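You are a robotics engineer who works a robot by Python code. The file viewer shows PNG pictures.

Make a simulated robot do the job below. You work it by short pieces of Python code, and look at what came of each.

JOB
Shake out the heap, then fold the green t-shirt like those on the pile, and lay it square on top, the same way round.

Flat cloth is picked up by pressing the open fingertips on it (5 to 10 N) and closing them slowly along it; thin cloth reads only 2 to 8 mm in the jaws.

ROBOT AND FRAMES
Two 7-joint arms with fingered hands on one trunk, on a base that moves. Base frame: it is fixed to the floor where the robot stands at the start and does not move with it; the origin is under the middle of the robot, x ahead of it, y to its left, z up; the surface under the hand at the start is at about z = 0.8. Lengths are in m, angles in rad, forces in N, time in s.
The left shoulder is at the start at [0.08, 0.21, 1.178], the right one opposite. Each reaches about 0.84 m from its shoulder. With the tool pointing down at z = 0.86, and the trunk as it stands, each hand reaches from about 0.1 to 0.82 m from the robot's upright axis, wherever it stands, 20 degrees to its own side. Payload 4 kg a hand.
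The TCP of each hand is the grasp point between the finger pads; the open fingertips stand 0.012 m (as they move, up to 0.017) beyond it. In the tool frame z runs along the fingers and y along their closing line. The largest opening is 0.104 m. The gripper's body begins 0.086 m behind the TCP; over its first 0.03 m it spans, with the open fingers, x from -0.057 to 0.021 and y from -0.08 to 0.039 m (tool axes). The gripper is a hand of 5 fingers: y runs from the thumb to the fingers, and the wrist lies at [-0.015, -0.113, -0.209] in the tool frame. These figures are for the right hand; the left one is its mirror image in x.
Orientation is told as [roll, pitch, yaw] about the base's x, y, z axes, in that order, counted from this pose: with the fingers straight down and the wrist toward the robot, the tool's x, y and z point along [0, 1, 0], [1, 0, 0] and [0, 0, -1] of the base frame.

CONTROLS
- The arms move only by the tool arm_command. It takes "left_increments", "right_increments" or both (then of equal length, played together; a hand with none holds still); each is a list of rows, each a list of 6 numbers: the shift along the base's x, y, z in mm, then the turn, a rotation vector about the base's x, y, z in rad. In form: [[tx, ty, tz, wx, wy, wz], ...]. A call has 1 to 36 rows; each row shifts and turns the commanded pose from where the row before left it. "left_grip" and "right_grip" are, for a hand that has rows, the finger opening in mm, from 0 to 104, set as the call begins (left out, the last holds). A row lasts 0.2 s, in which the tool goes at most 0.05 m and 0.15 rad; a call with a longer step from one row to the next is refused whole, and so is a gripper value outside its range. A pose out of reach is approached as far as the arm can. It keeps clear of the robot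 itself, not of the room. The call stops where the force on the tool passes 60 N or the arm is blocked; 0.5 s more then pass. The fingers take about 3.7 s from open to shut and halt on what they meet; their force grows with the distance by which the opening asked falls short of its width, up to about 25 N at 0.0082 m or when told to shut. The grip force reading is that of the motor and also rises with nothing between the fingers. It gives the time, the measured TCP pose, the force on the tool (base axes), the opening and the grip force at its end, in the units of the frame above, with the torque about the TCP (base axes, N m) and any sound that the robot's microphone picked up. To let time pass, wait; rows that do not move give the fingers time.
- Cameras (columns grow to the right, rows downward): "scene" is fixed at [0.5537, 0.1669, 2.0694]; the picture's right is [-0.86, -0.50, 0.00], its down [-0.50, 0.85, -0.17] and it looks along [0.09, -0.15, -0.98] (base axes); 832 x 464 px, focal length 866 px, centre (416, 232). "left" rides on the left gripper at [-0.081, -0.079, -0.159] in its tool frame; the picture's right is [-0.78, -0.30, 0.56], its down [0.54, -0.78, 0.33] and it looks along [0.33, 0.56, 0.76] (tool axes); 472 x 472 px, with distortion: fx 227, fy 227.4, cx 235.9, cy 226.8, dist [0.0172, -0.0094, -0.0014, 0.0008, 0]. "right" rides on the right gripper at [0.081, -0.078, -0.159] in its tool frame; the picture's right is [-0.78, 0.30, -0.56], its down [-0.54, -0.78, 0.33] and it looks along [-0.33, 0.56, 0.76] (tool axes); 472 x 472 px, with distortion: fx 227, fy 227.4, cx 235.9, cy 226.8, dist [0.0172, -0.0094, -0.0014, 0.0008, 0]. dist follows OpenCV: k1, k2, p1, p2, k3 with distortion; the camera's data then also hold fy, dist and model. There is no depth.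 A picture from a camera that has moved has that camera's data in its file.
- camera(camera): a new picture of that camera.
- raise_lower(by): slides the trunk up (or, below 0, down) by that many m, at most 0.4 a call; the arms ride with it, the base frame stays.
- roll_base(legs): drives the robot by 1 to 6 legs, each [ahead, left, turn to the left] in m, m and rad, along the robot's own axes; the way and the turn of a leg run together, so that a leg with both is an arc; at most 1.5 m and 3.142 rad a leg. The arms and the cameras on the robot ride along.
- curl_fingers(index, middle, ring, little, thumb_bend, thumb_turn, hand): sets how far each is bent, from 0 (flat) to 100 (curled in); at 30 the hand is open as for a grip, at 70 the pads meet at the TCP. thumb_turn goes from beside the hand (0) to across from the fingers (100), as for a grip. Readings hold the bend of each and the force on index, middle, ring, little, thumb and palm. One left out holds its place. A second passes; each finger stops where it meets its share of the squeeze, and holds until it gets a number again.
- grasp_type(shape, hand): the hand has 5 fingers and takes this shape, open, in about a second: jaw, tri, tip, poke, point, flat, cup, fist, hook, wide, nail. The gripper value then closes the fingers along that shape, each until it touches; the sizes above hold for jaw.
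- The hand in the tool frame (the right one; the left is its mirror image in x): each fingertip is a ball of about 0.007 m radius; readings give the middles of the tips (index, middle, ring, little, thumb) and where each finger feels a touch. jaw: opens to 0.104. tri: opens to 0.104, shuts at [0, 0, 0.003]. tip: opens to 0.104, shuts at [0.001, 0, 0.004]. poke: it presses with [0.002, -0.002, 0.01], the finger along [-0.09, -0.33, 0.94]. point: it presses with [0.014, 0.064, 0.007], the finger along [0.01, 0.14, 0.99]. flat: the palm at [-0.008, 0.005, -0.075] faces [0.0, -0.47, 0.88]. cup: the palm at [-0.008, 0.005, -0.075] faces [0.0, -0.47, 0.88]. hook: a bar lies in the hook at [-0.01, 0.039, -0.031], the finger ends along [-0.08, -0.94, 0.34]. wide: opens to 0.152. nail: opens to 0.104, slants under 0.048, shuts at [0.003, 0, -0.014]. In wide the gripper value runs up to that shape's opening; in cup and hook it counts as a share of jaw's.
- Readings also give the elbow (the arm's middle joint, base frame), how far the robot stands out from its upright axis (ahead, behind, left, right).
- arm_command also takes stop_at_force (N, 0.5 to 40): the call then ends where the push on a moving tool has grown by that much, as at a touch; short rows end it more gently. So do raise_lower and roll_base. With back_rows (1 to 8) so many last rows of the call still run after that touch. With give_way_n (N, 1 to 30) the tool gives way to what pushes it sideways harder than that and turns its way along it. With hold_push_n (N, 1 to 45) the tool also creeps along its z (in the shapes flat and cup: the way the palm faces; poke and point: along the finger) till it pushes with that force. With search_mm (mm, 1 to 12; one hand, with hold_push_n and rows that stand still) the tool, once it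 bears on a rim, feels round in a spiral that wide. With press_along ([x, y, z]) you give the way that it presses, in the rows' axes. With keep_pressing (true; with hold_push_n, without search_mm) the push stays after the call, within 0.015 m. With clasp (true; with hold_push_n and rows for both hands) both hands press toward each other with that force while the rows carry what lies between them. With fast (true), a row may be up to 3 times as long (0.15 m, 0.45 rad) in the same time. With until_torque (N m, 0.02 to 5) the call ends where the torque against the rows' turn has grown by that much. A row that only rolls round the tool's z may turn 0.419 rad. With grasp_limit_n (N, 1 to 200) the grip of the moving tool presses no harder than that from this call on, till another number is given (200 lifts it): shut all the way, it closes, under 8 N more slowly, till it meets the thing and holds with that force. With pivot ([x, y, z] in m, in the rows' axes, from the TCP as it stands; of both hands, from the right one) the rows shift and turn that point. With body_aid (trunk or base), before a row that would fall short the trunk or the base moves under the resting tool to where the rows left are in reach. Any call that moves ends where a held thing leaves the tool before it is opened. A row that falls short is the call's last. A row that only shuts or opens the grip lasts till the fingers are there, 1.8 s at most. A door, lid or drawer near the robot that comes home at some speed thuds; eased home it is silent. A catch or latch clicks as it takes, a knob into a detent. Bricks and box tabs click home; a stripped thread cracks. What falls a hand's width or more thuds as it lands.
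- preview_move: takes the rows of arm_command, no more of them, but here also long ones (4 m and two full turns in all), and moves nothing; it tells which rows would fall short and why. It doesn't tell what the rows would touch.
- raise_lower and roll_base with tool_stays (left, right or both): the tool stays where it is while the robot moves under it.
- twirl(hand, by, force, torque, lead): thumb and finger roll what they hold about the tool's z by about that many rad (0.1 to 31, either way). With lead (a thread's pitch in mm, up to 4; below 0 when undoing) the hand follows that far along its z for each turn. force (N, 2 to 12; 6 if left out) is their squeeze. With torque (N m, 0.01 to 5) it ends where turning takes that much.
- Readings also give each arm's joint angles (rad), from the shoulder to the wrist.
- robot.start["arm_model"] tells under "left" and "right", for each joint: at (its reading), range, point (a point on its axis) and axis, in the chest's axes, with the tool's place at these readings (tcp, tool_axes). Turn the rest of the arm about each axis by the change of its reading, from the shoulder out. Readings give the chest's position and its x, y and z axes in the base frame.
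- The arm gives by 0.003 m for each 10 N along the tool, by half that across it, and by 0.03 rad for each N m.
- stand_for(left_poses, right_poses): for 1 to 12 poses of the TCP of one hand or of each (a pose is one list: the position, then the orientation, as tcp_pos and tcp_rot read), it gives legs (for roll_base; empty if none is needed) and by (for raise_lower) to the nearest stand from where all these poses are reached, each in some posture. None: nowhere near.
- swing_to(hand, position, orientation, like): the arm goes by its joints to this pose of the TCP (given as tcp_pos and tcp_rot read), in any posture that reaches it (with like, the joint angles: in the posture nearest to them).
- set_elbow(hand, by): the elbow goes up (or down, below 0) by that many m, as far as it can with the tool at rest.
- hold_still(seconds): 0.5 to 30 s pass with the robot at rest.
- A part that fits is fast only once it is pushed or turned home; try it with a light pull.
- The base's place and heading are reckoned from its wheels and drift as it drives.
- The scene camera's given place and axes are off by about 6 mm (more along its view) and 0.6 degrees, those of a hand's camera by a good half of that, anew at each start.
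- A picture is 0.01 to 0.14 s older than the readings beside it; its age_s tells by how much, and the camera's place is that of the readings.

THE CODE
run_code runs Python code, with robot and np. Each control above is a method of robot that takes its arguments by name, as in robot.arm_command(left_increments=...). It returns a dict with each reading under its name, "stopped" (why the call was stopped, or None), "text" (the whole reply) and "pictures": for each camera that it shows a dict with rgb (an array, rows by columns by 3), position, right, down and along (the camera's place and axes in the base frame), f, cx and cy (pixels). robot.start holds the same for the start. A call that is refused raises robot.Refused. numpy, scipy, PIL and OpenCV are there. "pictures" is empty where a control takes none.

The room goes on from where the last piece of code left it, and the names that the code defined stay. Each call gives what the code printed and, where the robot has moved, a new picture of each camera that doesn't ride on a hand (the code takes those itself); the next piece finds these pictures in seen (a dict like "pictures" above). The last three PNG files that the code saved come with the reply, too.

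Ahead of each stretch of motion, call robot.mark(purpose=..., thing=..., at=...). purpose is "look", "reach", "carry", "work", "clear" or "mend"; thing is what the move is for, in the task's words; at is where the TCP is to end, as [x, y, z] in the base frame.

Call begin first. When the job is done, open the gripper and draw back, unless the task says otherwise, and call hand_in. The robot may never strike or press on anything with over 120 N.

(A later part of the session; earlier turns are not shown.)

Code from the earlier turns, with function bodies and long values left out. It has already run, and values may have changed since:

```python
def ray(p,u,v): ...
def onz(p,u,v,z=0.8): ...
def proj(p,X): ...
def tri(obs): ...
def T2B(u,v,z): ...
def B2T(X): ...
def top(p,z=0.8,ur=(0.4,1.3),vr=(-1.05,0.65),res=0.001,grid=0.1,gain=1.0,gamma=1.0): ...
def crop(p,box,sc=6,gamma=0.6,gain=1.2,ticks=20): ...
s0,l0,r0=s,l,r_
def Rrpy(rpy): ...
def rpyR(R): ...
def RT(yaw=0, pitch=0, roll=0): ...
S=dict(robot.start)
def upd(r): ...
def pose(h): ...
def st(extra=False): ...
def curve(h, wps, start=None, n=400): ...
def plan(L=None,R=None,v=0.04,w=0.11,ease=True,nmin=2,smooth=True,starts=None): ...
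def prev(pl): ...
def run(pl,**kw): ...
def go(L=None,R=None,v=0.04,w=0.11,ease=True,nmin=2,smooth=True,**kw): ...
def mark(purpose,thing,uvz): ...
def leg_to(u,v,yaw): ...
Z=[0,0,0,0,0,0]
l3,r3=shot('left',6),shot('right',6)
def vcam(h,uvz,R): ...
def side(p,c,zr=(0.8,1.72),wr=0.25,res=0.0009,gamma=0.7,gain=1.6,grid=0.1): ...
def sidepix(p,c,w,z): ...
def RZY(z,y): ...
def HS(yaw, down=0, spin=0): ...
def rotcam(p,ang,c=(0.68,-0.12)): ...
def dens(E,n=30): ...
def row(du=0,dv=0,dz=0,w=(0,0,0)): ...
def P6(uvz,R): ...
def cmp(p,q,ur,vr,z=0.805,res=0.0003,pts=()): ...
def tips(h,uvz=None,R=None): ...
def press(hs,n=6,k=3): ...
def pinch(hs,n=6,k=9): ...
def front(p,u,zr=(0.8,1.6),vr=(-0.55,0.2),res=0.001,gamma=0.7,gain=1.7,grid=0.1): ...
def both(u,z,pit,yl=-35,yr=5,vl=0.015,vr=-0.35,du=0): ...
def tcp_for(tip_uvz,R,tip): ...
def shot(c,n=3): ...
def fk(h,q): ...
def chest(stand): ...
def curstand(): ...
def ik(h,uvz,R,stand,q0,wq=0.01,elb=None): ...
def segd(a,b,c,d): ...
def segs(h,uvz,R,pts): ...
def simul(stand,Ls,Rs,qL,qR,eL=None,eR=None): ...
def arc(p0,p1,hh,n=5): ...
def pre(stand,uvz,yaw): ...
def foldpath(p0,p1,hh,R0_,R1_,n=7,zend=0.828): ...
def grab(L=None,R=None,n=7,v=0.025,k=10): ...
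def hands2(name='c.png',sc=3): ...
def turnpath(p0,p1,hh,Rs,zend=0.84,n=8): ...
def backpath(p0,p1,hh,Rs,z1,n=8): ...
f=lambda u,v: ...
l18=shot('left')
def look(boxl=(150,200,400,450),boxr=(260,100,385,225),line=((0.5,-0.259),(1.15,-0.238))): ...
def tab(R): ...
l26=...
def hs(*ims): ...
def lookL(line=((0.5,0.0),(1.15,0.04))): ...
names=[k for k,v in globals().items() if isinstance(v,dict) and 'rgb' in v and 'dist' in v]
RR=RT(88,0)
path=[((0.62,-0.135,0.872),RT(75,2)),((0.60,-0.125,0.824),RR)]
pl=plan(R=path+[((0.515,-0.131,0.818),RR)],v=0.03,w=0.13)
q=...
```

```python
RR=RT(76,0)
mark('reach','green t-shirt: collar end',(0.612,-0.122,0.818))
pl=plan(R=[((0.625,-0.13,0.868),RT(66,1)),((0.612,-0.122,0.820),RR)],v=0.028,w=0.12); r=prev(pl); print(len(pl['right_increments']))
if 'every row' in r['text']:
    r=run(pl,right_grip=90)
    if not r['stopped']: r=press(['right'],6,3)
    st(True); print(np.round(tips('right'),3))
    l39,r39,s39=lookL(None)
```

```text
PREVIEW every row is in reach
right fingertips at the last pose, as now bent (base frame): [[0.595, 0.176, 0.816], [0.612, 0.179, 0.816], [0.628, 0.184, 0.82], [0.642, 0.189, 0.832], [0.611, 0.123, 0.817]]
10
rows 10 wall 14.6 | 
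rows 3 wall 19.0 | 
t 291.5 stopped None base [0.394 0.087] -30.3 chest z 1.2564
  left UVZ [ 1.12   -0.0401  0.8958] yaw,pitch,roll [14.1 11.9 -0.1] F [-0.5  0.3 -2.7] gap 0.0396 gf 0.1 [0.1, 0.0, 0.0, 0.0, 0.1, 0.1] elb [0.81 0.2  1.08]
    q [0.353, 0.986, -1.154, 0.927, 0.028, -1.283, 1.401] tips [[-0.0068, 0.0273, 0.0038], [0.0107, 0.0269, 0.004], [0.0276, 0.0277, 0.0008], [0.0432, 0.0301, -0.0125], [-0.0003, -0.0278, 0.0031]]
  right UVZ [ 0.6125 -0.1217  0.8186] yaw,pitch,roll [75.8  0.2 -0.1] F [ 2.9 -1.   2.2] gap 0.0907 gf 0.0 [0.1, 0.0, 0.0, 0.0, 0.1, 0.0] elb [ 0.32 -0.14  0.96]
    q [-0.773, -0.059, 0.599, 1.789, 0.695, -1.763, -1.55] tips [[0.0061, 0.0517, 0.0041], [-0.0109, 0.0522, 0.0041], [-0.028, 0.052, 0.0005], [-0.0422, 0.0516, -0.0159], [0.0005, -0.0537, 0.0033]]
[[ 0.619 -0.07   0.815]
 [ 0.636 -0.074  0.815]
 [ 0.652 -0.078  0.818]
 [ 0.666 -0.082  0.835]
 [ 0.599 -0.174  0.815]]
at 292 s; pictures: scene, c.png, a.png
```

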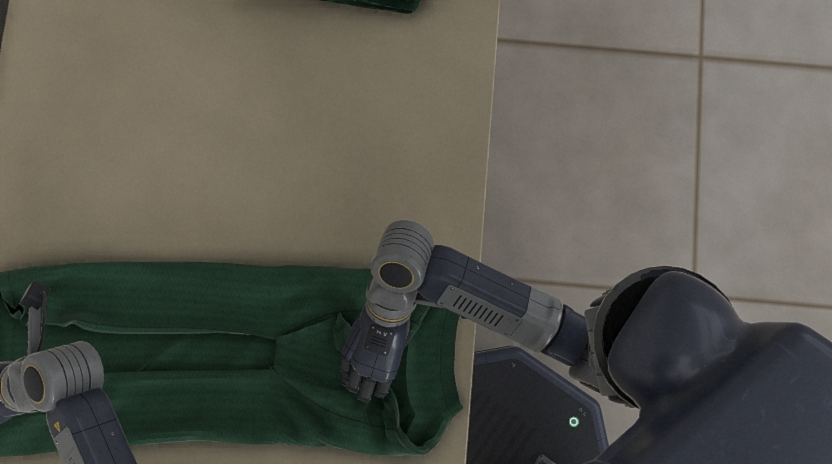

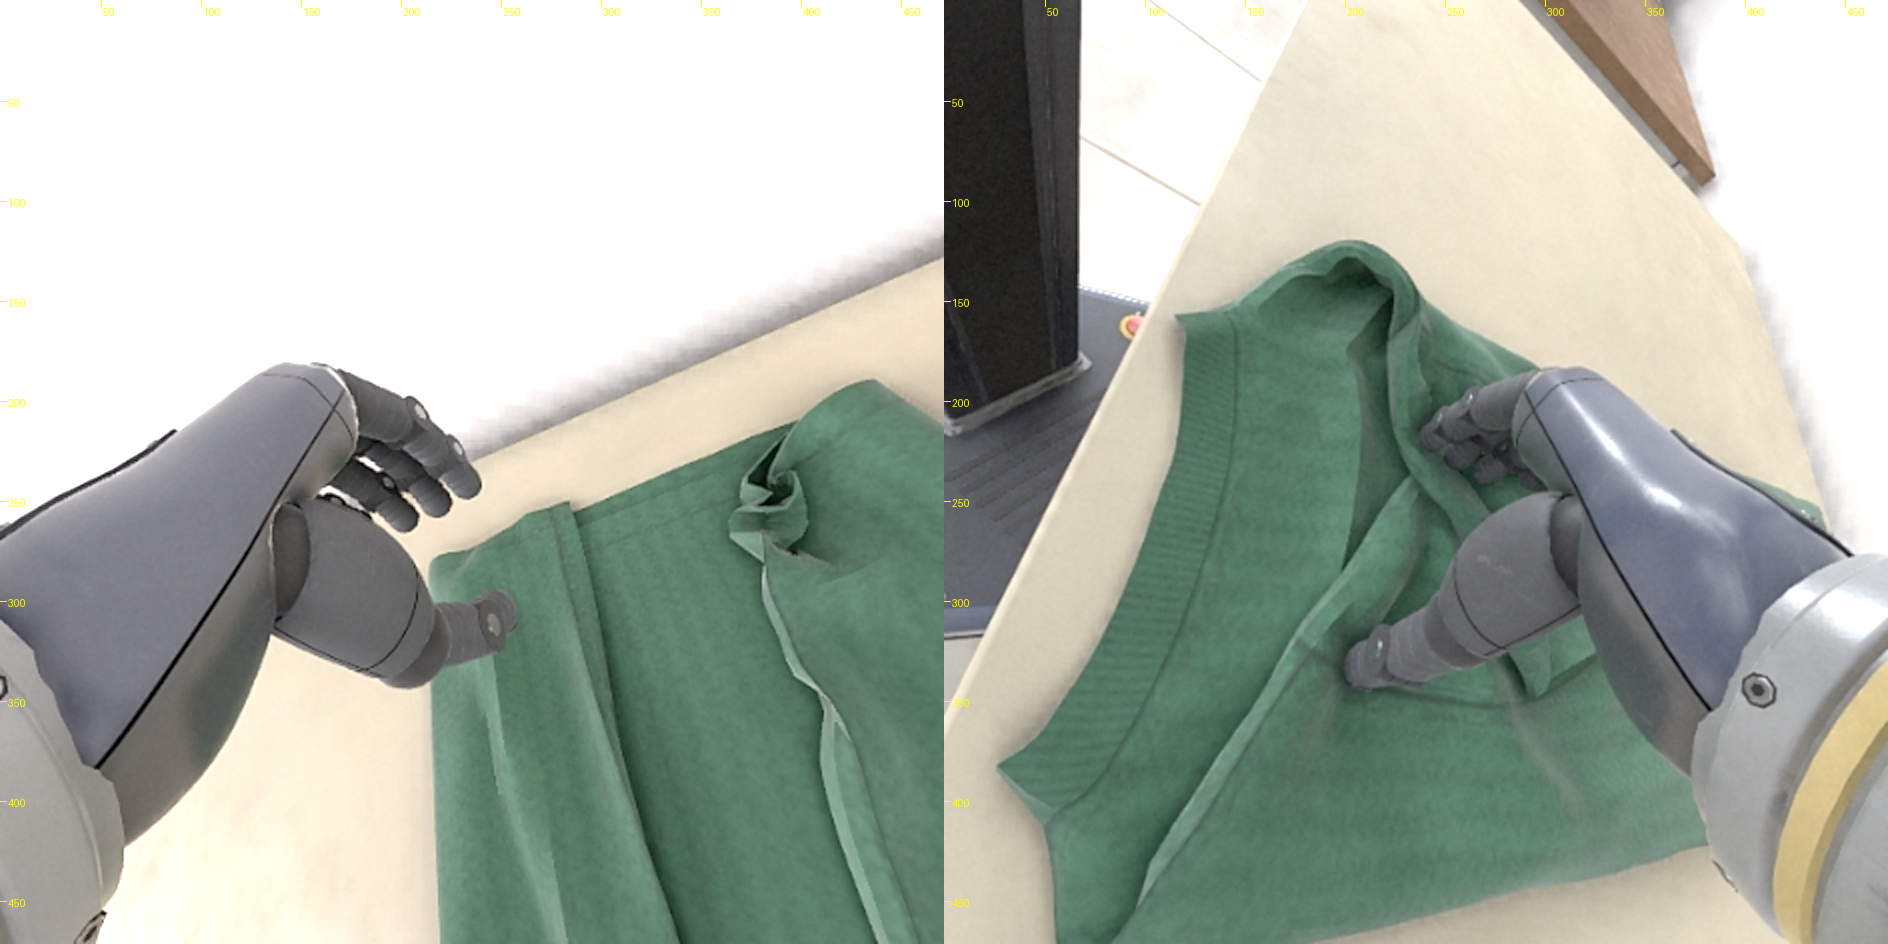

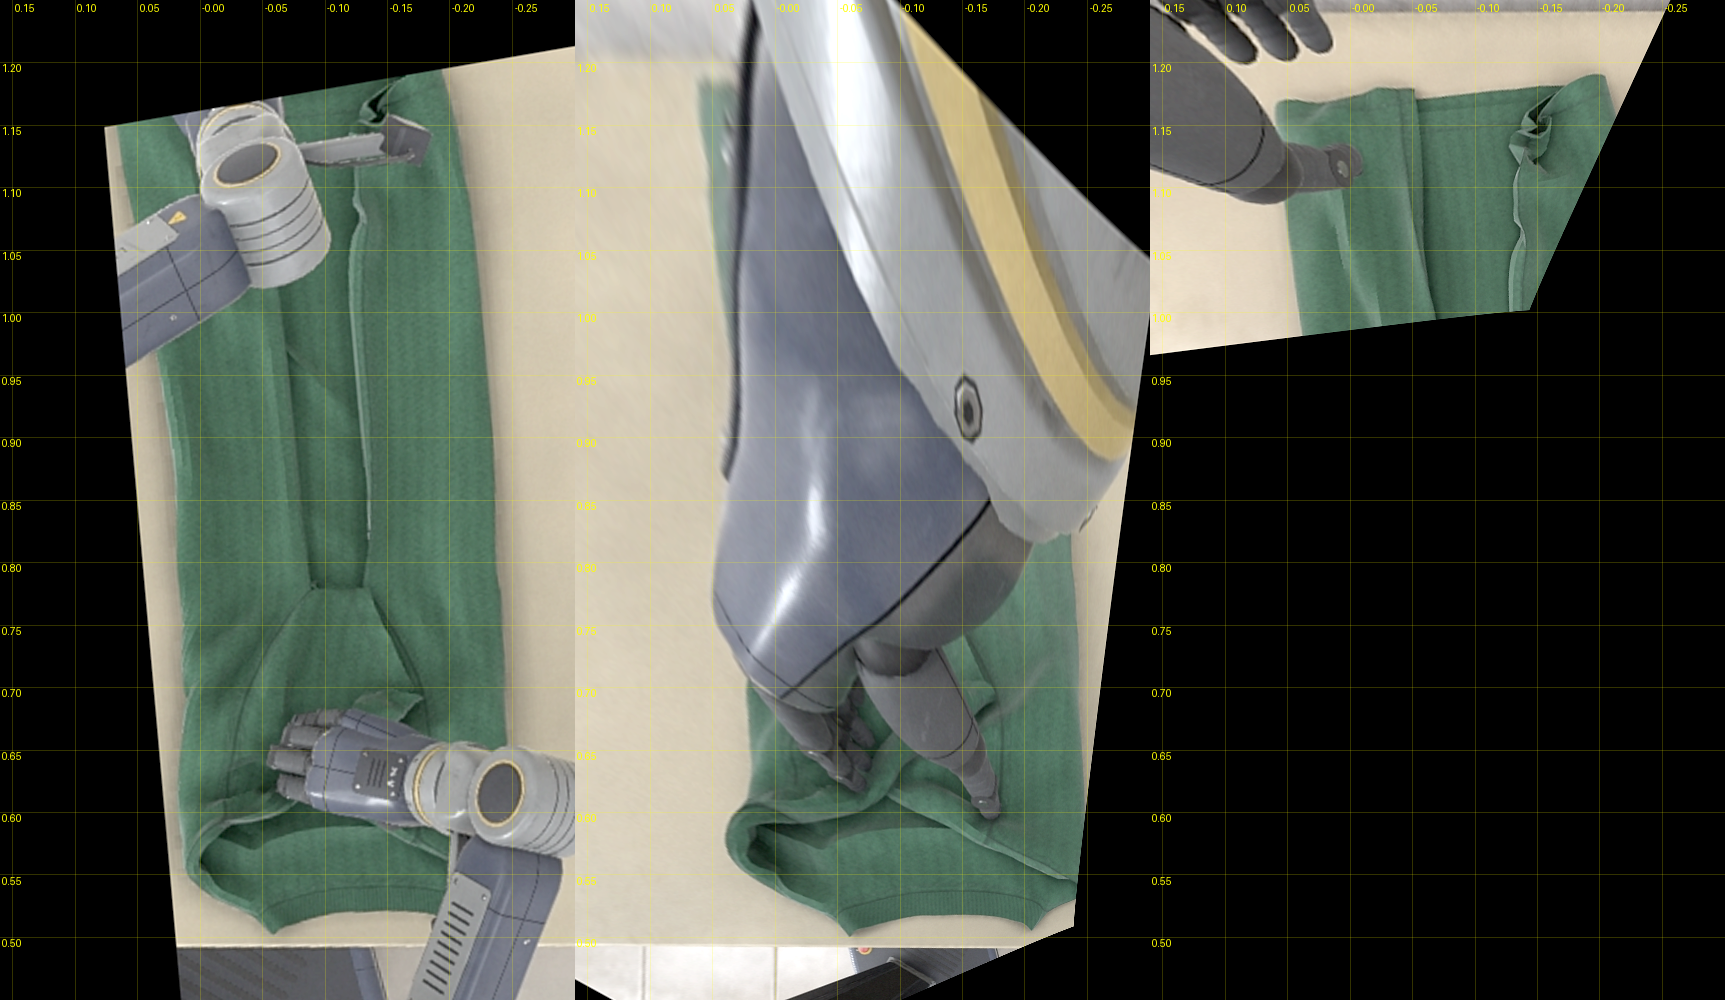

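```python
mark('work','green t-shirt: slide the collar end to the table edge',(0.527,-0.128,0.816))
r=run({'right_increments':[Z,Z,Z,row(-0.005,-0.0003,0),row(-0.012,-0.0008,0),row(-0.013,-0.0009,0)]},hold_push_n=6); st()
l40,r40,s40=lookL(None)
```

```text
rows 6 wall 36.4 | 
t 293.2 stopped None base [0.394 0.087] -30.3 chest z 1.2564
  left UVZ [ 1.1199 -0.0401  0.8957] yaw,pitch,roll [14.1 11.9 -0. ] F [ 0.   1.  -2.3] gap 0.0396 gf 0.1 [0.0, 0.0, 0.0, 0.1, 0.0, 0.0] elb [0.81 0.2  1.08]
  right UVZ [ 0.5836 -0.1228  0.8162] yaw,pitch,roll [75.7  0.5 -0.3] F [ 4.2 -1.3  3.9] gap 0.0902 gf 0.1 [0.0, 0.0, 0.0, 0.0, 0.0, 0.0] elb [ 0.29 -0.14  0.96]
at 293 s; pictures: scene, c.png, a.png
```

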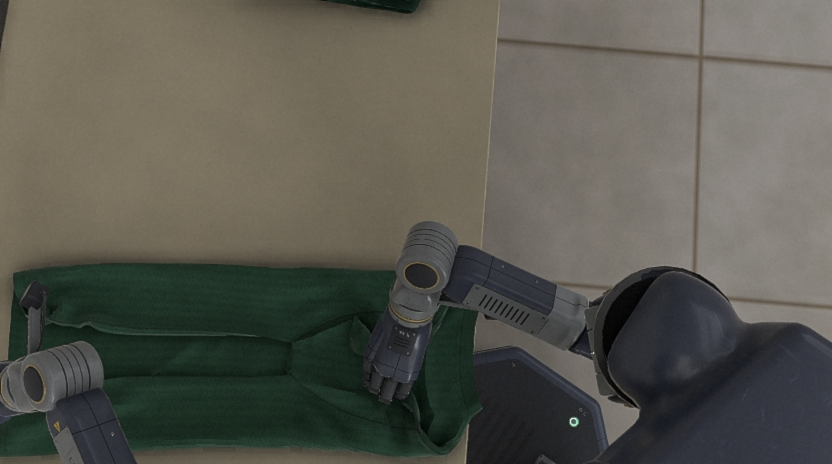

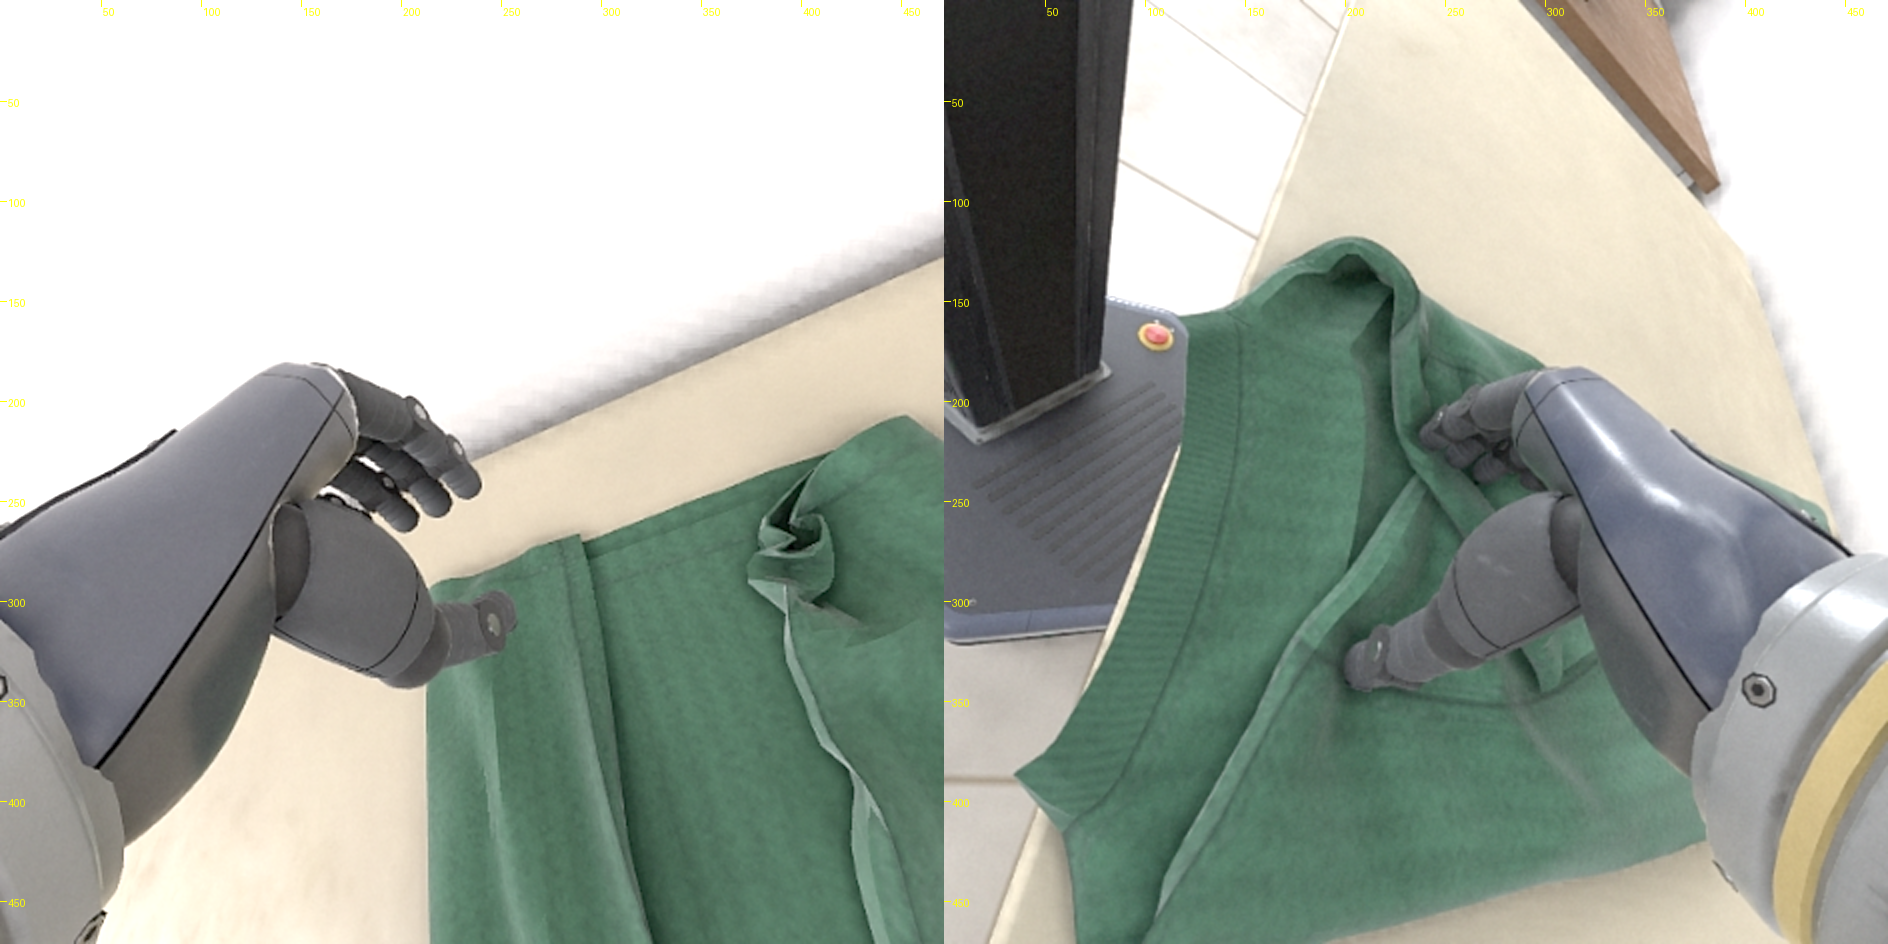

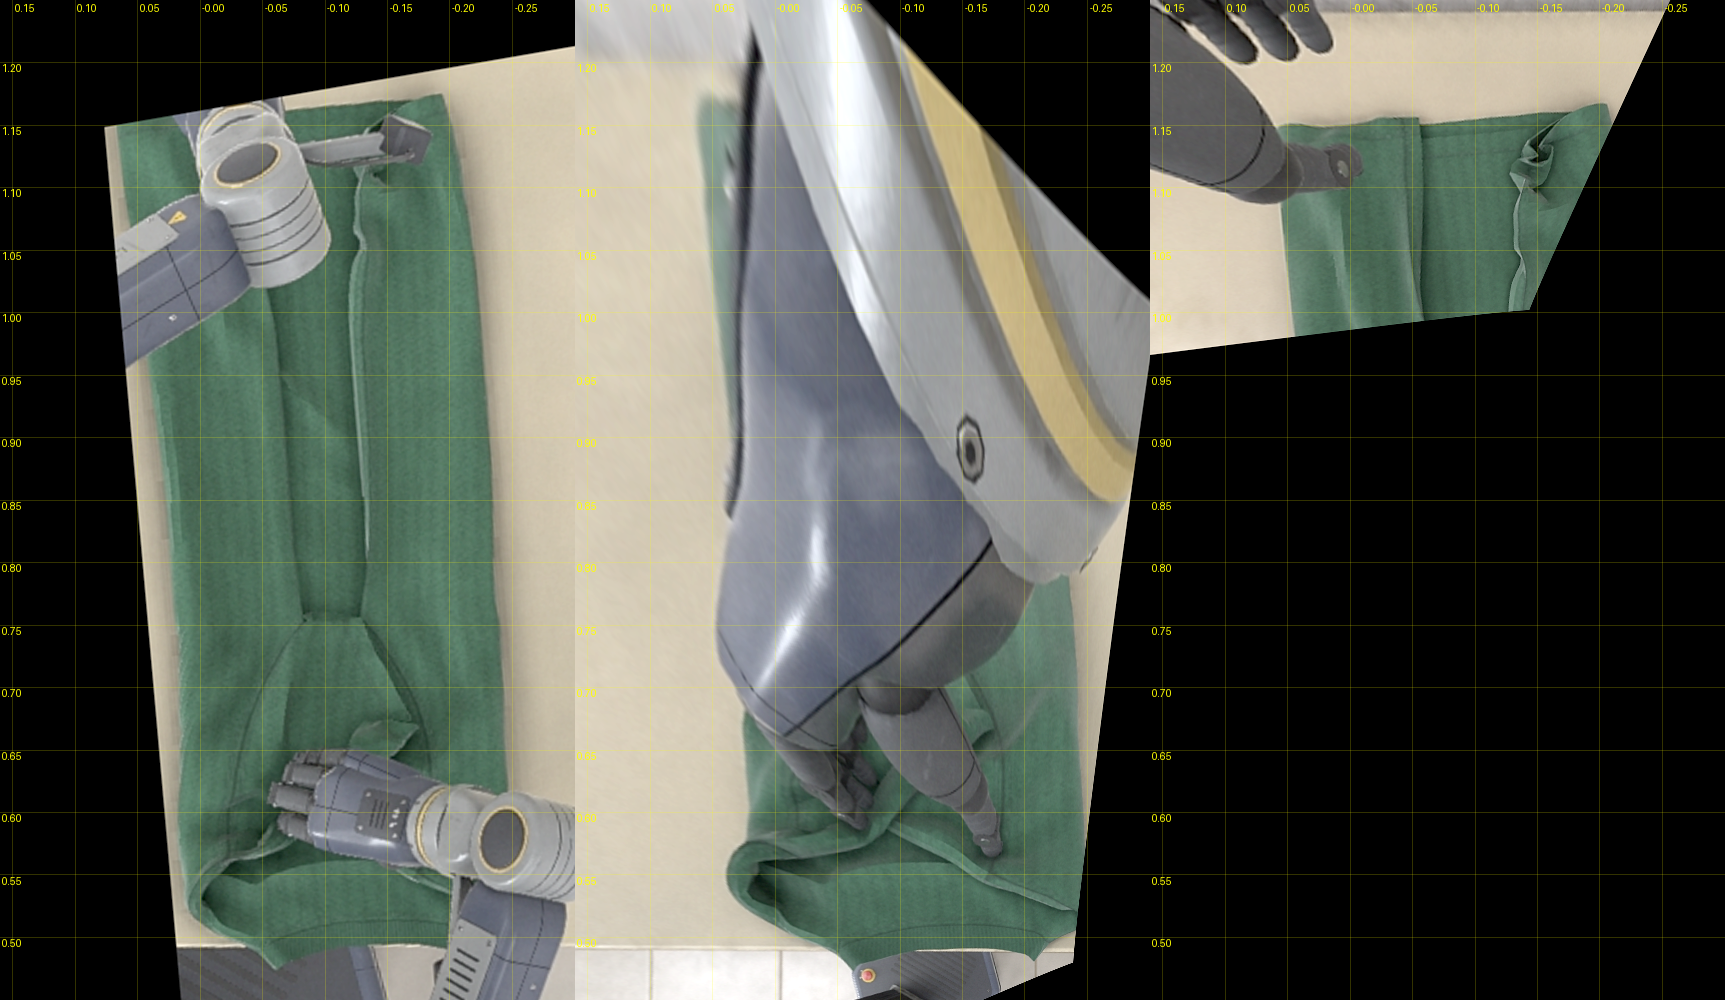

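```python
r=run({'right_increments':[row(-0.008,-0.0005,0),row(-0.014,-0.001,0),row(-0.014,-0.001,0),row(-0.013,-0.0009,0),row(-0.006,-0.0004,0)]},hold_push_n=6); st()
if not r['stopped']:
    mark('clear','green t-shirt',(0.60,-0.15,0.91))
    pl=plan(R=[((0.533,-0.127,0.86),RT(74,2)),((0.60,-0.15,0.91),RT(55,8))],v=0.03,w=0.12); r=prev(pl)
    if 'every row' in r['text']: r=run(pl,right_grip=50); st()
l41,r41,s41=shot('left'),shot('right'),shot('scene')
hs(crop(l41,(0,0,472,472),2,0.7,1.6,50),crop(r41,(0,0,472,472),2,0.7,1.6,50)).save('c.png')
hs(*[top(p,z=0.808,ur=(0.38,1.18),vr=(-0.3,0.16),res=0.0008,gamma=0.7,gain=1.45,grid=0.05) for p in(s41,r41,l41)]).save('a.png')
```

```text
rows 5 wall 32.3 | 
t 294.9 stopped None base [0.394 0.087] -30.3 chest z 1.2564
  left UVZ [ 1.12   -0.0402  0.8957] yaw,pitch,roll [14.1 11.9 -0. ] F [ 0.2  1.3 -2.6] gap 0.0396 gf 0.1 [0.0, 0.0, 0.1, 0.1, 0.1, 0.0] elb [0.81 0.2  1.08]
  right UVZ [ 0.5288 -0.1263  0.8161] yaw,pitch,roll [75.7  0.7 -0.3] F [4.2 0.5 6.4] gap 0.0868 gf 0.2 [0.1, 0.0, 0.1, 0.1, 0.0, 0.0] elb [ 0.23 -0.15  0.99]
PREVIEW every row is in reach
right fingertips at the last pose, as now bent (base frame): [[0.609, 0.17, 0.91], [0.625, 0.168, 0.91], [0.642, 0.165, 0.913], [0.657, 0.16, 0.93], [0.596, 0.067, 0.899]]
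rows 7 wall 29.6 | 
t 297.0 stopped None base [0.394 0.087] -30.3 chest z 1.2564
  left UVZ [ 1.1201 -0.0402  0.8959] yaw,pitch,roll [14.1 12.   0. ] F [ 0.2  1.3 -2.4] gap 0.0396 gf 0.0 [0.1, 0.0, 0.0, 0.0, 0.0, 0.0] elb [0.81 0.2  1.08]
  right UVZ [ 0.5987 -0.1517  0.9078] yaw,pitch,roll [55.3  7.3  0.5] F [ 0.6 -0.3 -0.9] gap 0.0497 gf 0.1 [0.0, 0.0, 0.0, 0.1, 0.1, 0.1] elb [ 0.31 -0.13  0.96]
at 297 s; pictures: scene, c.png, a.png
```

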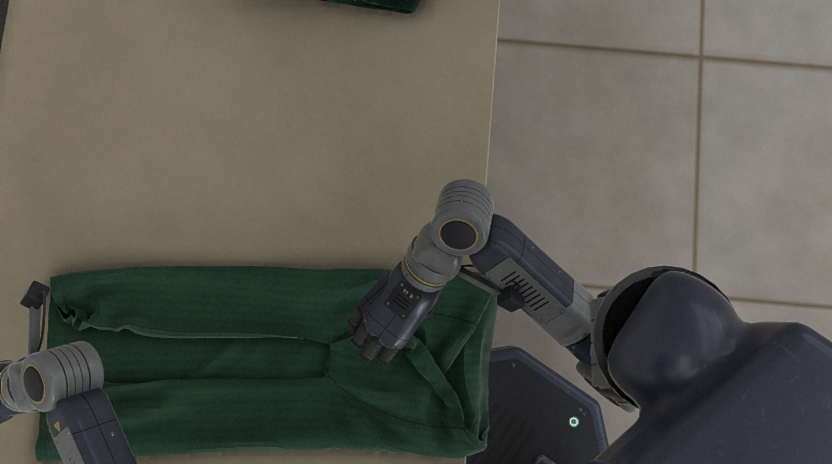

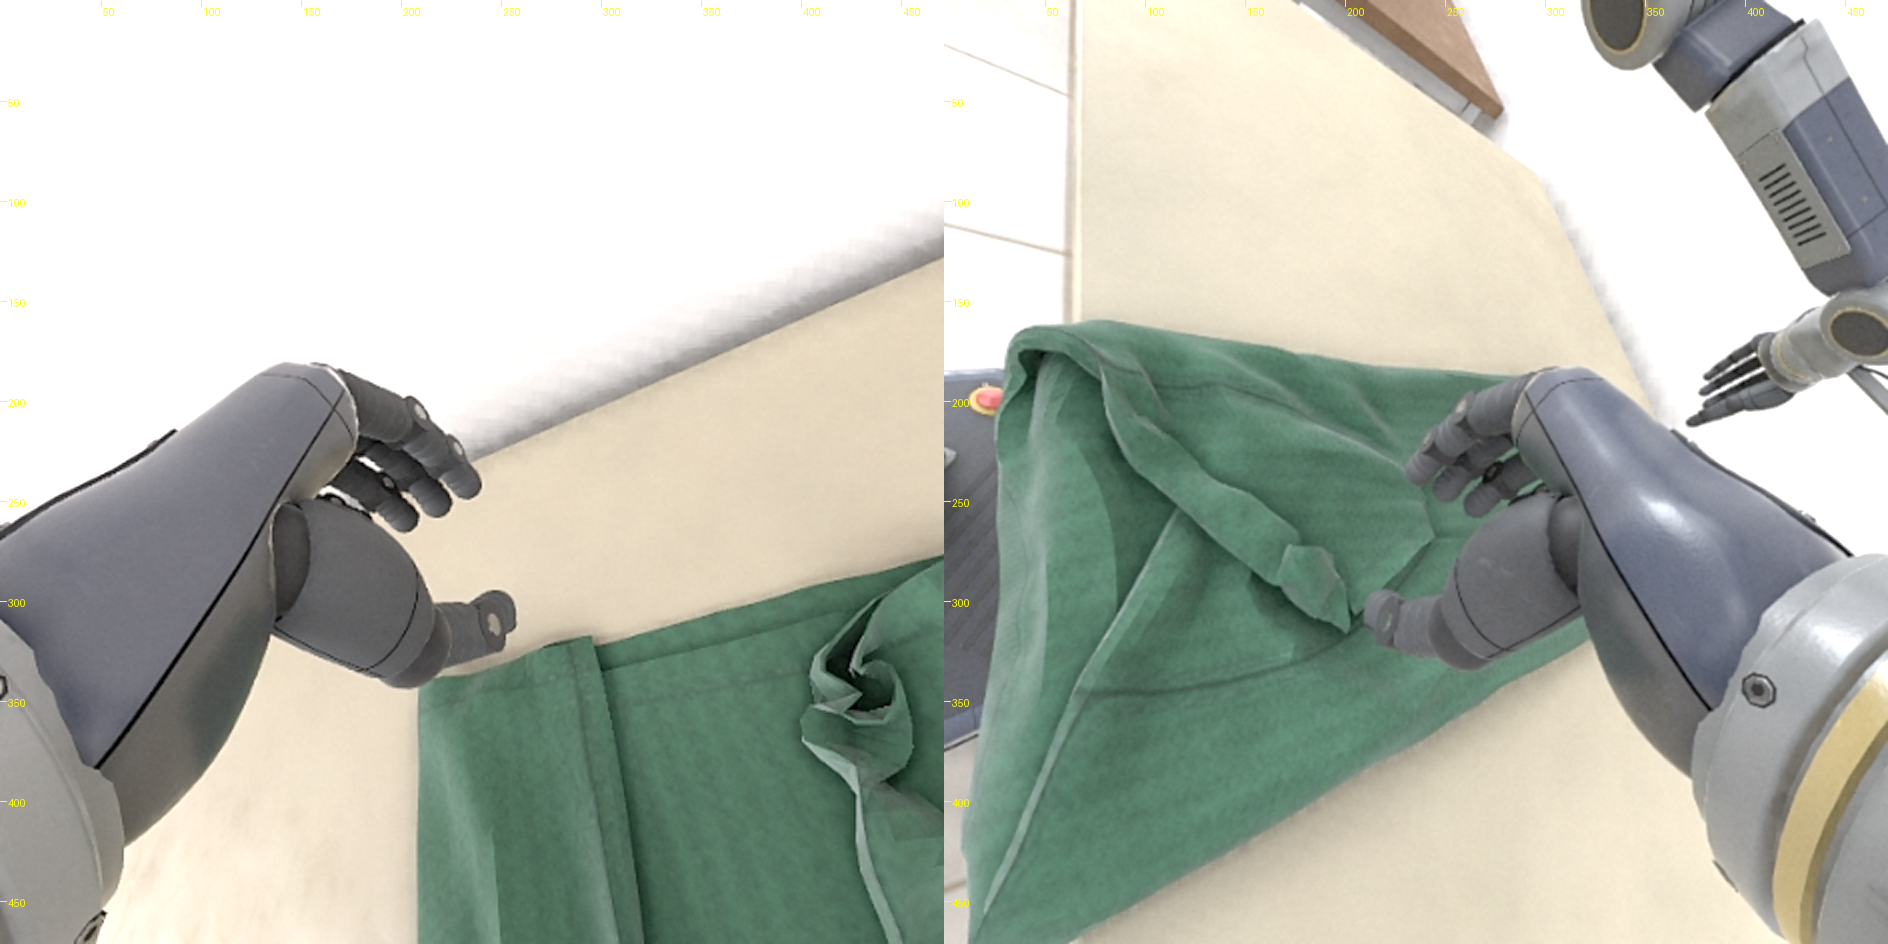

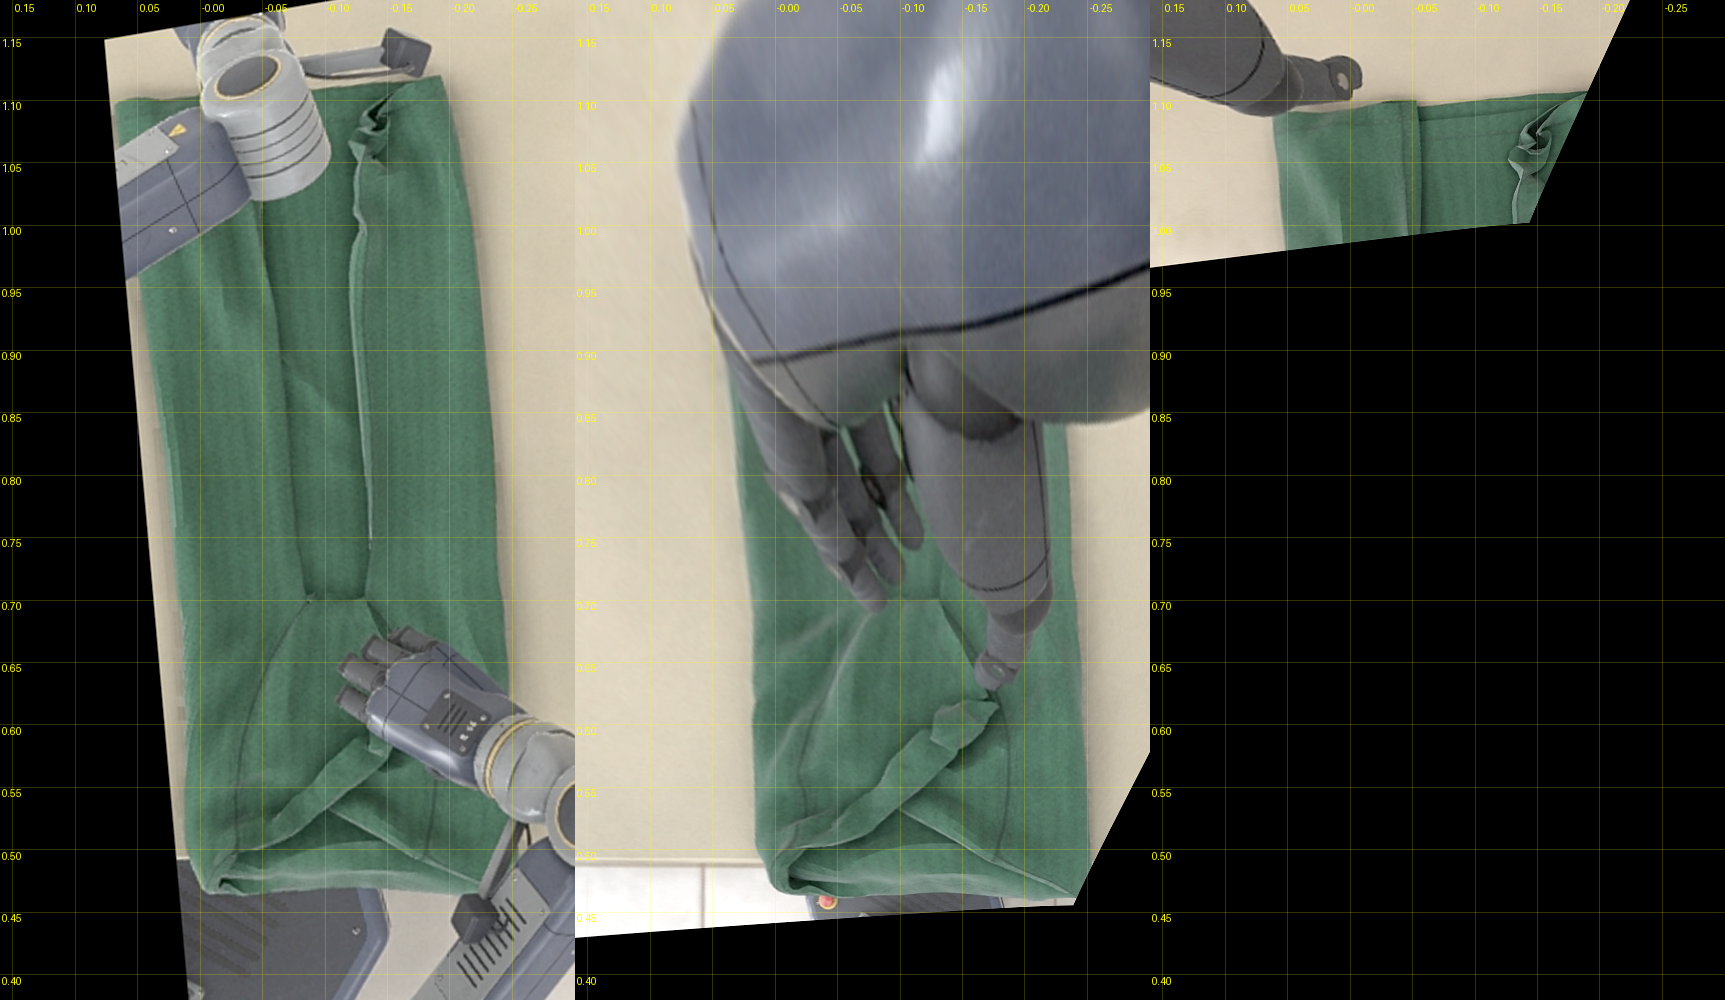

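```python
def ax(s,t=0,z=0.8135,c=(1.10,-0.066),a=5):
    a=np.radians(a); return (c[0]+s*np.cos(a)-t*np.sin(a),c[1]+s*np.sin(a)+t*np.cos(a),z)
qL=np.array(S['left_joint angles']); qR=np.array(S['right_joint angles'])
st1=(0.375,-0.13,5,1.256)
Ls=[(ax(-0.02,0.105),RT(5-12)),(ax(-0.09,0.105,0.90),RT(5-14,12)),(ax(-0.17,0.105,0.975),RT(5-16,22))]
Rs=[(ax(-0.02,-0.105),RT(5+12)),(ax(-0.09,-0.105,0.90),RT(5+14,12)),(ax(-0.17,-0.105,0.975),RT(5+16,22))]
simul(st1,Ls,Rs,qL,np.array([-0.5,0.7,0.5,1.0,0,-1,-0.5]))
st2=(-0.025,-0.165,5,1.256)
Ls=[(ax(-0.57,0.105,0.975),RT(5-16,22)),(ax(-0.63,0.105,0.86),RT(5-18,45)),(ax(-0.635,0.105,0.805),RT(5-20,52)),(ax(-0.5,0.105,1.27),RT(5-16,15))]
Rs=[(ax(-0.57,-0.105,0.975),RT(5+16,22)),(ax(-0.63,-0.105,0.86),RT(5+18,45)),(ax(-0.635,-0.105,0.805),RT(5+20,52)),(ax(-0.5,-0.105,1.27),RT(5+16,15))]
simul(st2,Ls,Rs,np.array([0.2,0.7,-0.8,1.5,0,-1,0.8]),np.array([-0.5,0.5,0.3,1.5,0,-1,-0.2]))
```

```text
L [ 0.1  1.  -0.9  0.4  0.7 -0.7  0.1] 0.0 [0.68 0.14 1.09] | R [-0.2  1.   0.5  0.4 -0.2 -0.7 -0.2] 0.0 [ 0.69 -0.25  1.07] gap 0.08
 L [ 0.4  0.7 -0.9  1.3  0.3 -0.9  0.3] 0.0 [0.58 0.19 1.02] | R [-0.4  0.6  0.4  1.3  0.  -1.  -0.3] 0.0 [ 0.59 -0.26  0.99] gap 0.11
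 L [ 0.7  0.4 -1.   1.8  0.2 -1.   0.2] 0.0 [0.5  0.17 0.98] | R [-0.5  0.3  0.4  1.8  0.1 -1.1 -0.3] 0.0 [ 0.52 -0.29  0.96] gap 0.13
 L [ 0.6  0.4 -0.9  1.8  0.2 -1.   0.2] 0.0 [0.1  0.13 0.98] | R [-0.4  0.3  0.4  1.8  0.1 -1.1 -0.2] 0.0 [ 0.12 -0.33  0.96] gap 0.13
 L [ 1.  -0.4 -0.7  1.6  1.5 -0.5 -1.8] 0.0 [-0.04 -0.05  0.98] | R [-0.9 -0.3  0.6  1.6  0.2  0.1 -0. ] 0.0 [ 0.01 -0.45  0.97] gap 0.16
 L [ 1.2 -0.3 -0.8  1.3  1.8 -0.8 -2.3] 0.0 [-0.01 -0.05  0.98] | R [-1.  -0.3  0.7  1.3  0.1  0.5  0.1] 0.0 [ 0.02 -0.45  0.97] gap 0.18
 L [ 0.3  1.4 -0.6  1.4  0.7 -1.6  0.3] 0.0 [0.3  0.17 1.2 ] | R [-0.4  1.4  0.4  1.4 -0.3 -1.8 -0.3] 0.0 [ 0.33 -0.23  1.18] gap 0.12
at 297 s; pictures: none, as the robot has not moved
```

```python
mark('reach','green t-shirt: hem corners',(1.08,-0.172,0.8135))
lg=leg_to(0.39,-0.128,5); print(lg)
r=upd(robot.roll_base(legs=[lg])); print(r['stopped']); st(True)
s42=shot('scene')
top(s42,z=0.808,ur=(0.38,1.18),vr=(-0.35,0.12),res=0.0008,gamma=0.7,gain=1.45,grid=0.05).save('a.png')
Lp=[(ax(-0.035,0.15,0.885),RT(10,6)),(ax(-0.025,0.105,0.845),RT(-7))]
Rp=[(ax(-0.2,-0.12,0.915),RT(40,12)),(ax(-0.025,-0.105,0.845),RT(17))]
pl=plan(L=Lp,R=Rp,v=0.04,w=0.12); r=prev(pl); print(len(pl['right_increments']))
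```

```text
[0.043615035232044706, -0.21451374192883188, 0.6160894341022874]
None
t 299.2 stopped None base [ 0.386 -0.136] 4.4 chest z 1.2564
  left UVZ [1.0555 0.1775 0.8955] yaw,pitch,roll [48.7 11.9 -0.1] F [-0.5 -0.6 -0.1] gap 0.0396 gf 0.1 [0.0, 0.1, 0.1, 0.0, 0.0, 0.0] elb [0.67 0.2  1.08]
    q [0.353, 0.984, -1.154, 0.927, 0.028, -1.283, 1.401] tips [[-0.0068, 0.0273, 0.0038], [0.0107, 0.0269, 0.004], [0.0276, 0.0277, 0.0008], [0.0432, 0.0301, -0.0125], [-0.0003, -0.0278, 0.0031]]
  right UVZ [ 0.6895 -0.2105  0.908 ] yaw,pitch,roll [90.1  7.1  0.3] F [1.6 0.2 0.5] gap 0.0497 gf 0.1 [0.0, 0.0, 0.0, 0.0, 0.0, 0.0] elb [ 0.44 -0.36  0.96]
    q [-0.599, -0.11, 0.686, 2.082, 0.892, -1.859, -1.25] tips [[0.0063, 0.0319, 0.0039], [-0.0112, 0.0323, 0.0034], [-0.0274, 0.0319, 0.0007], [-0.0431, 0.0348, -0.0117], [-0.0004, -0.0328, 0.0031]]
PREVIEW every row is in reach
left fingertips at the last pose, as now bent (base frame): [[0.977, 0.489, 0.841], [0.972, 0.505, 0.841], [0.967, 0.521, 0.844], [0.965, 0.536, 0.857], [0.923, 0.477, 0.842]]
right fingertips at the last pose, as now bent (base frame): [[1.075, 0.33, 0.841], [1.087, 0.318, 0.841], [1.098, 0.305, 0.844], [1.11, 0.296, 0.857], [1.031, 0.282, 0.841]]
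14
at 299 s; pictures: scene, a.png
```

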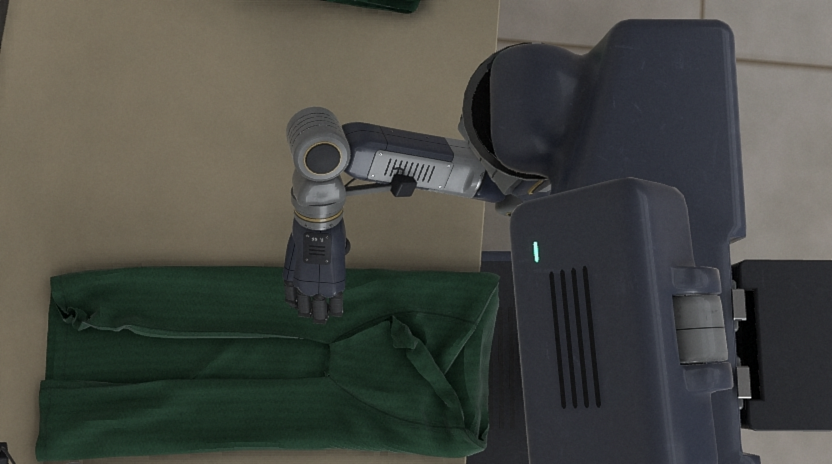

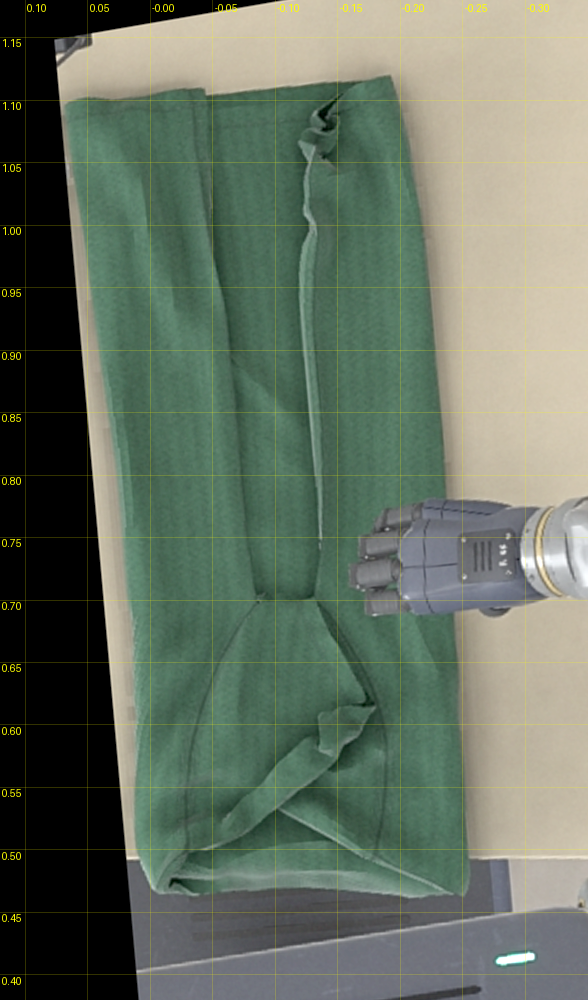

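```python
RL=RT(-7); RR=RT(17)
GL=(1.072,0.036); GR=(1.088,-0.174)
Lp=[(ax(-0.035,0.15,0.885),RT(10,6)),((*GL,0.85),RL)]
Rp=[(ax(-0.2,-0.12,0.915),RT(40,12)),((*GR,0.85),RR)]
pl=plan(L=Lp,R=Rp,v=0.04,w=0.12); r=prev(pl)
if 'every row' in r['text']:
    r=run(pl,left_grip=32,right_grip=32); st(True)
    l43,r43,s43=shot('left'),shot('right'),shot('scene')
    tl_=tips('left',(*GL,0.8135),RL); tr_=tips('right',(*GR,0.8135),RR)
    cmp(l43,r43,(1.0,1.15),(-0.05,0.1),z=0.808,res=0.00025,pts=[t[:2] for t in tl_]).save('a.png')
    cmp(r43,l43,(1.0,1.15),(-0.24,-0.09),z=0.81,res=0.00025,pts=[t[:2] for t in tr_]).save('b.png')
```

```text
PREVIEW every row is in reach
left fingertips at the last pose, as now bent (base frame): [[0.983, 0.491, 0.846], [0.978, 0.507, 0.846], [0.973, 0.524, 0.85], [0.97, 0.538, 0.863], [0.929, 0.479, 0.847]]
right fingertips at the last pose, as now bent (base frame): [[1.079, 0.331, 0.846], [1.09, 0.318, 0.846], [1.102, 0.306, 0.849], [1.114, 0.297, 0.862], [1.035, 0.283, 0.846]]
rows 14 wall 6.9 | 
t 302.7 stopped None base [ 0.386 -0.136] 4.4 chest z 1.2569
  left UVZ [1.0729 0.0351 0.8499] yaw,pitch,roll [-7.   0.2 -0.1] F [-0.3  0.4 -0.9] gap 0.0288 gf 0.0 [0.1, 0.0, 0.0, 0.0, 0.1, 0.0] elb [0.68 0.18 1.1 ]
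    q [0.272, 1.026, -1.19, 0.764, 0.73, -0.789, 0.337] tips [[-0.0058, 0.0224, 0.0037], [0.0112, 0.0235, 0.0043], [0.028, 0.0233, 0.0013], [0.0429, 0.0258, -0.0123], [0.0004, -0.0224, 0.0026]]
  right UVZ [ 1.0881 -0.1753  0.8498] yaw,pitch,roll [17.2  0.3  0.1] F [ 1.7 -0.4 -1.5] gap 0.0304 gf 0.0 [0.0, 0.1, 0.0, 0.1, 0.0, 0.1] elb [ 0.68 -0.23  1.05]
    q [-0.374, 0.883, 0.604, 0.74, -0.264, -0.901, -0.316] tips [[0.0062, 0.0229, 0.004], [-0.0112, 0.0238, 0.0038], [-0.0279, 0.0247, 0.0009], [-0.0434, 0.0251, -0.0115], [-0.0005, -0.0242, 0.0031]]
at 303 s; pictures: scene, a.png, b.png
```

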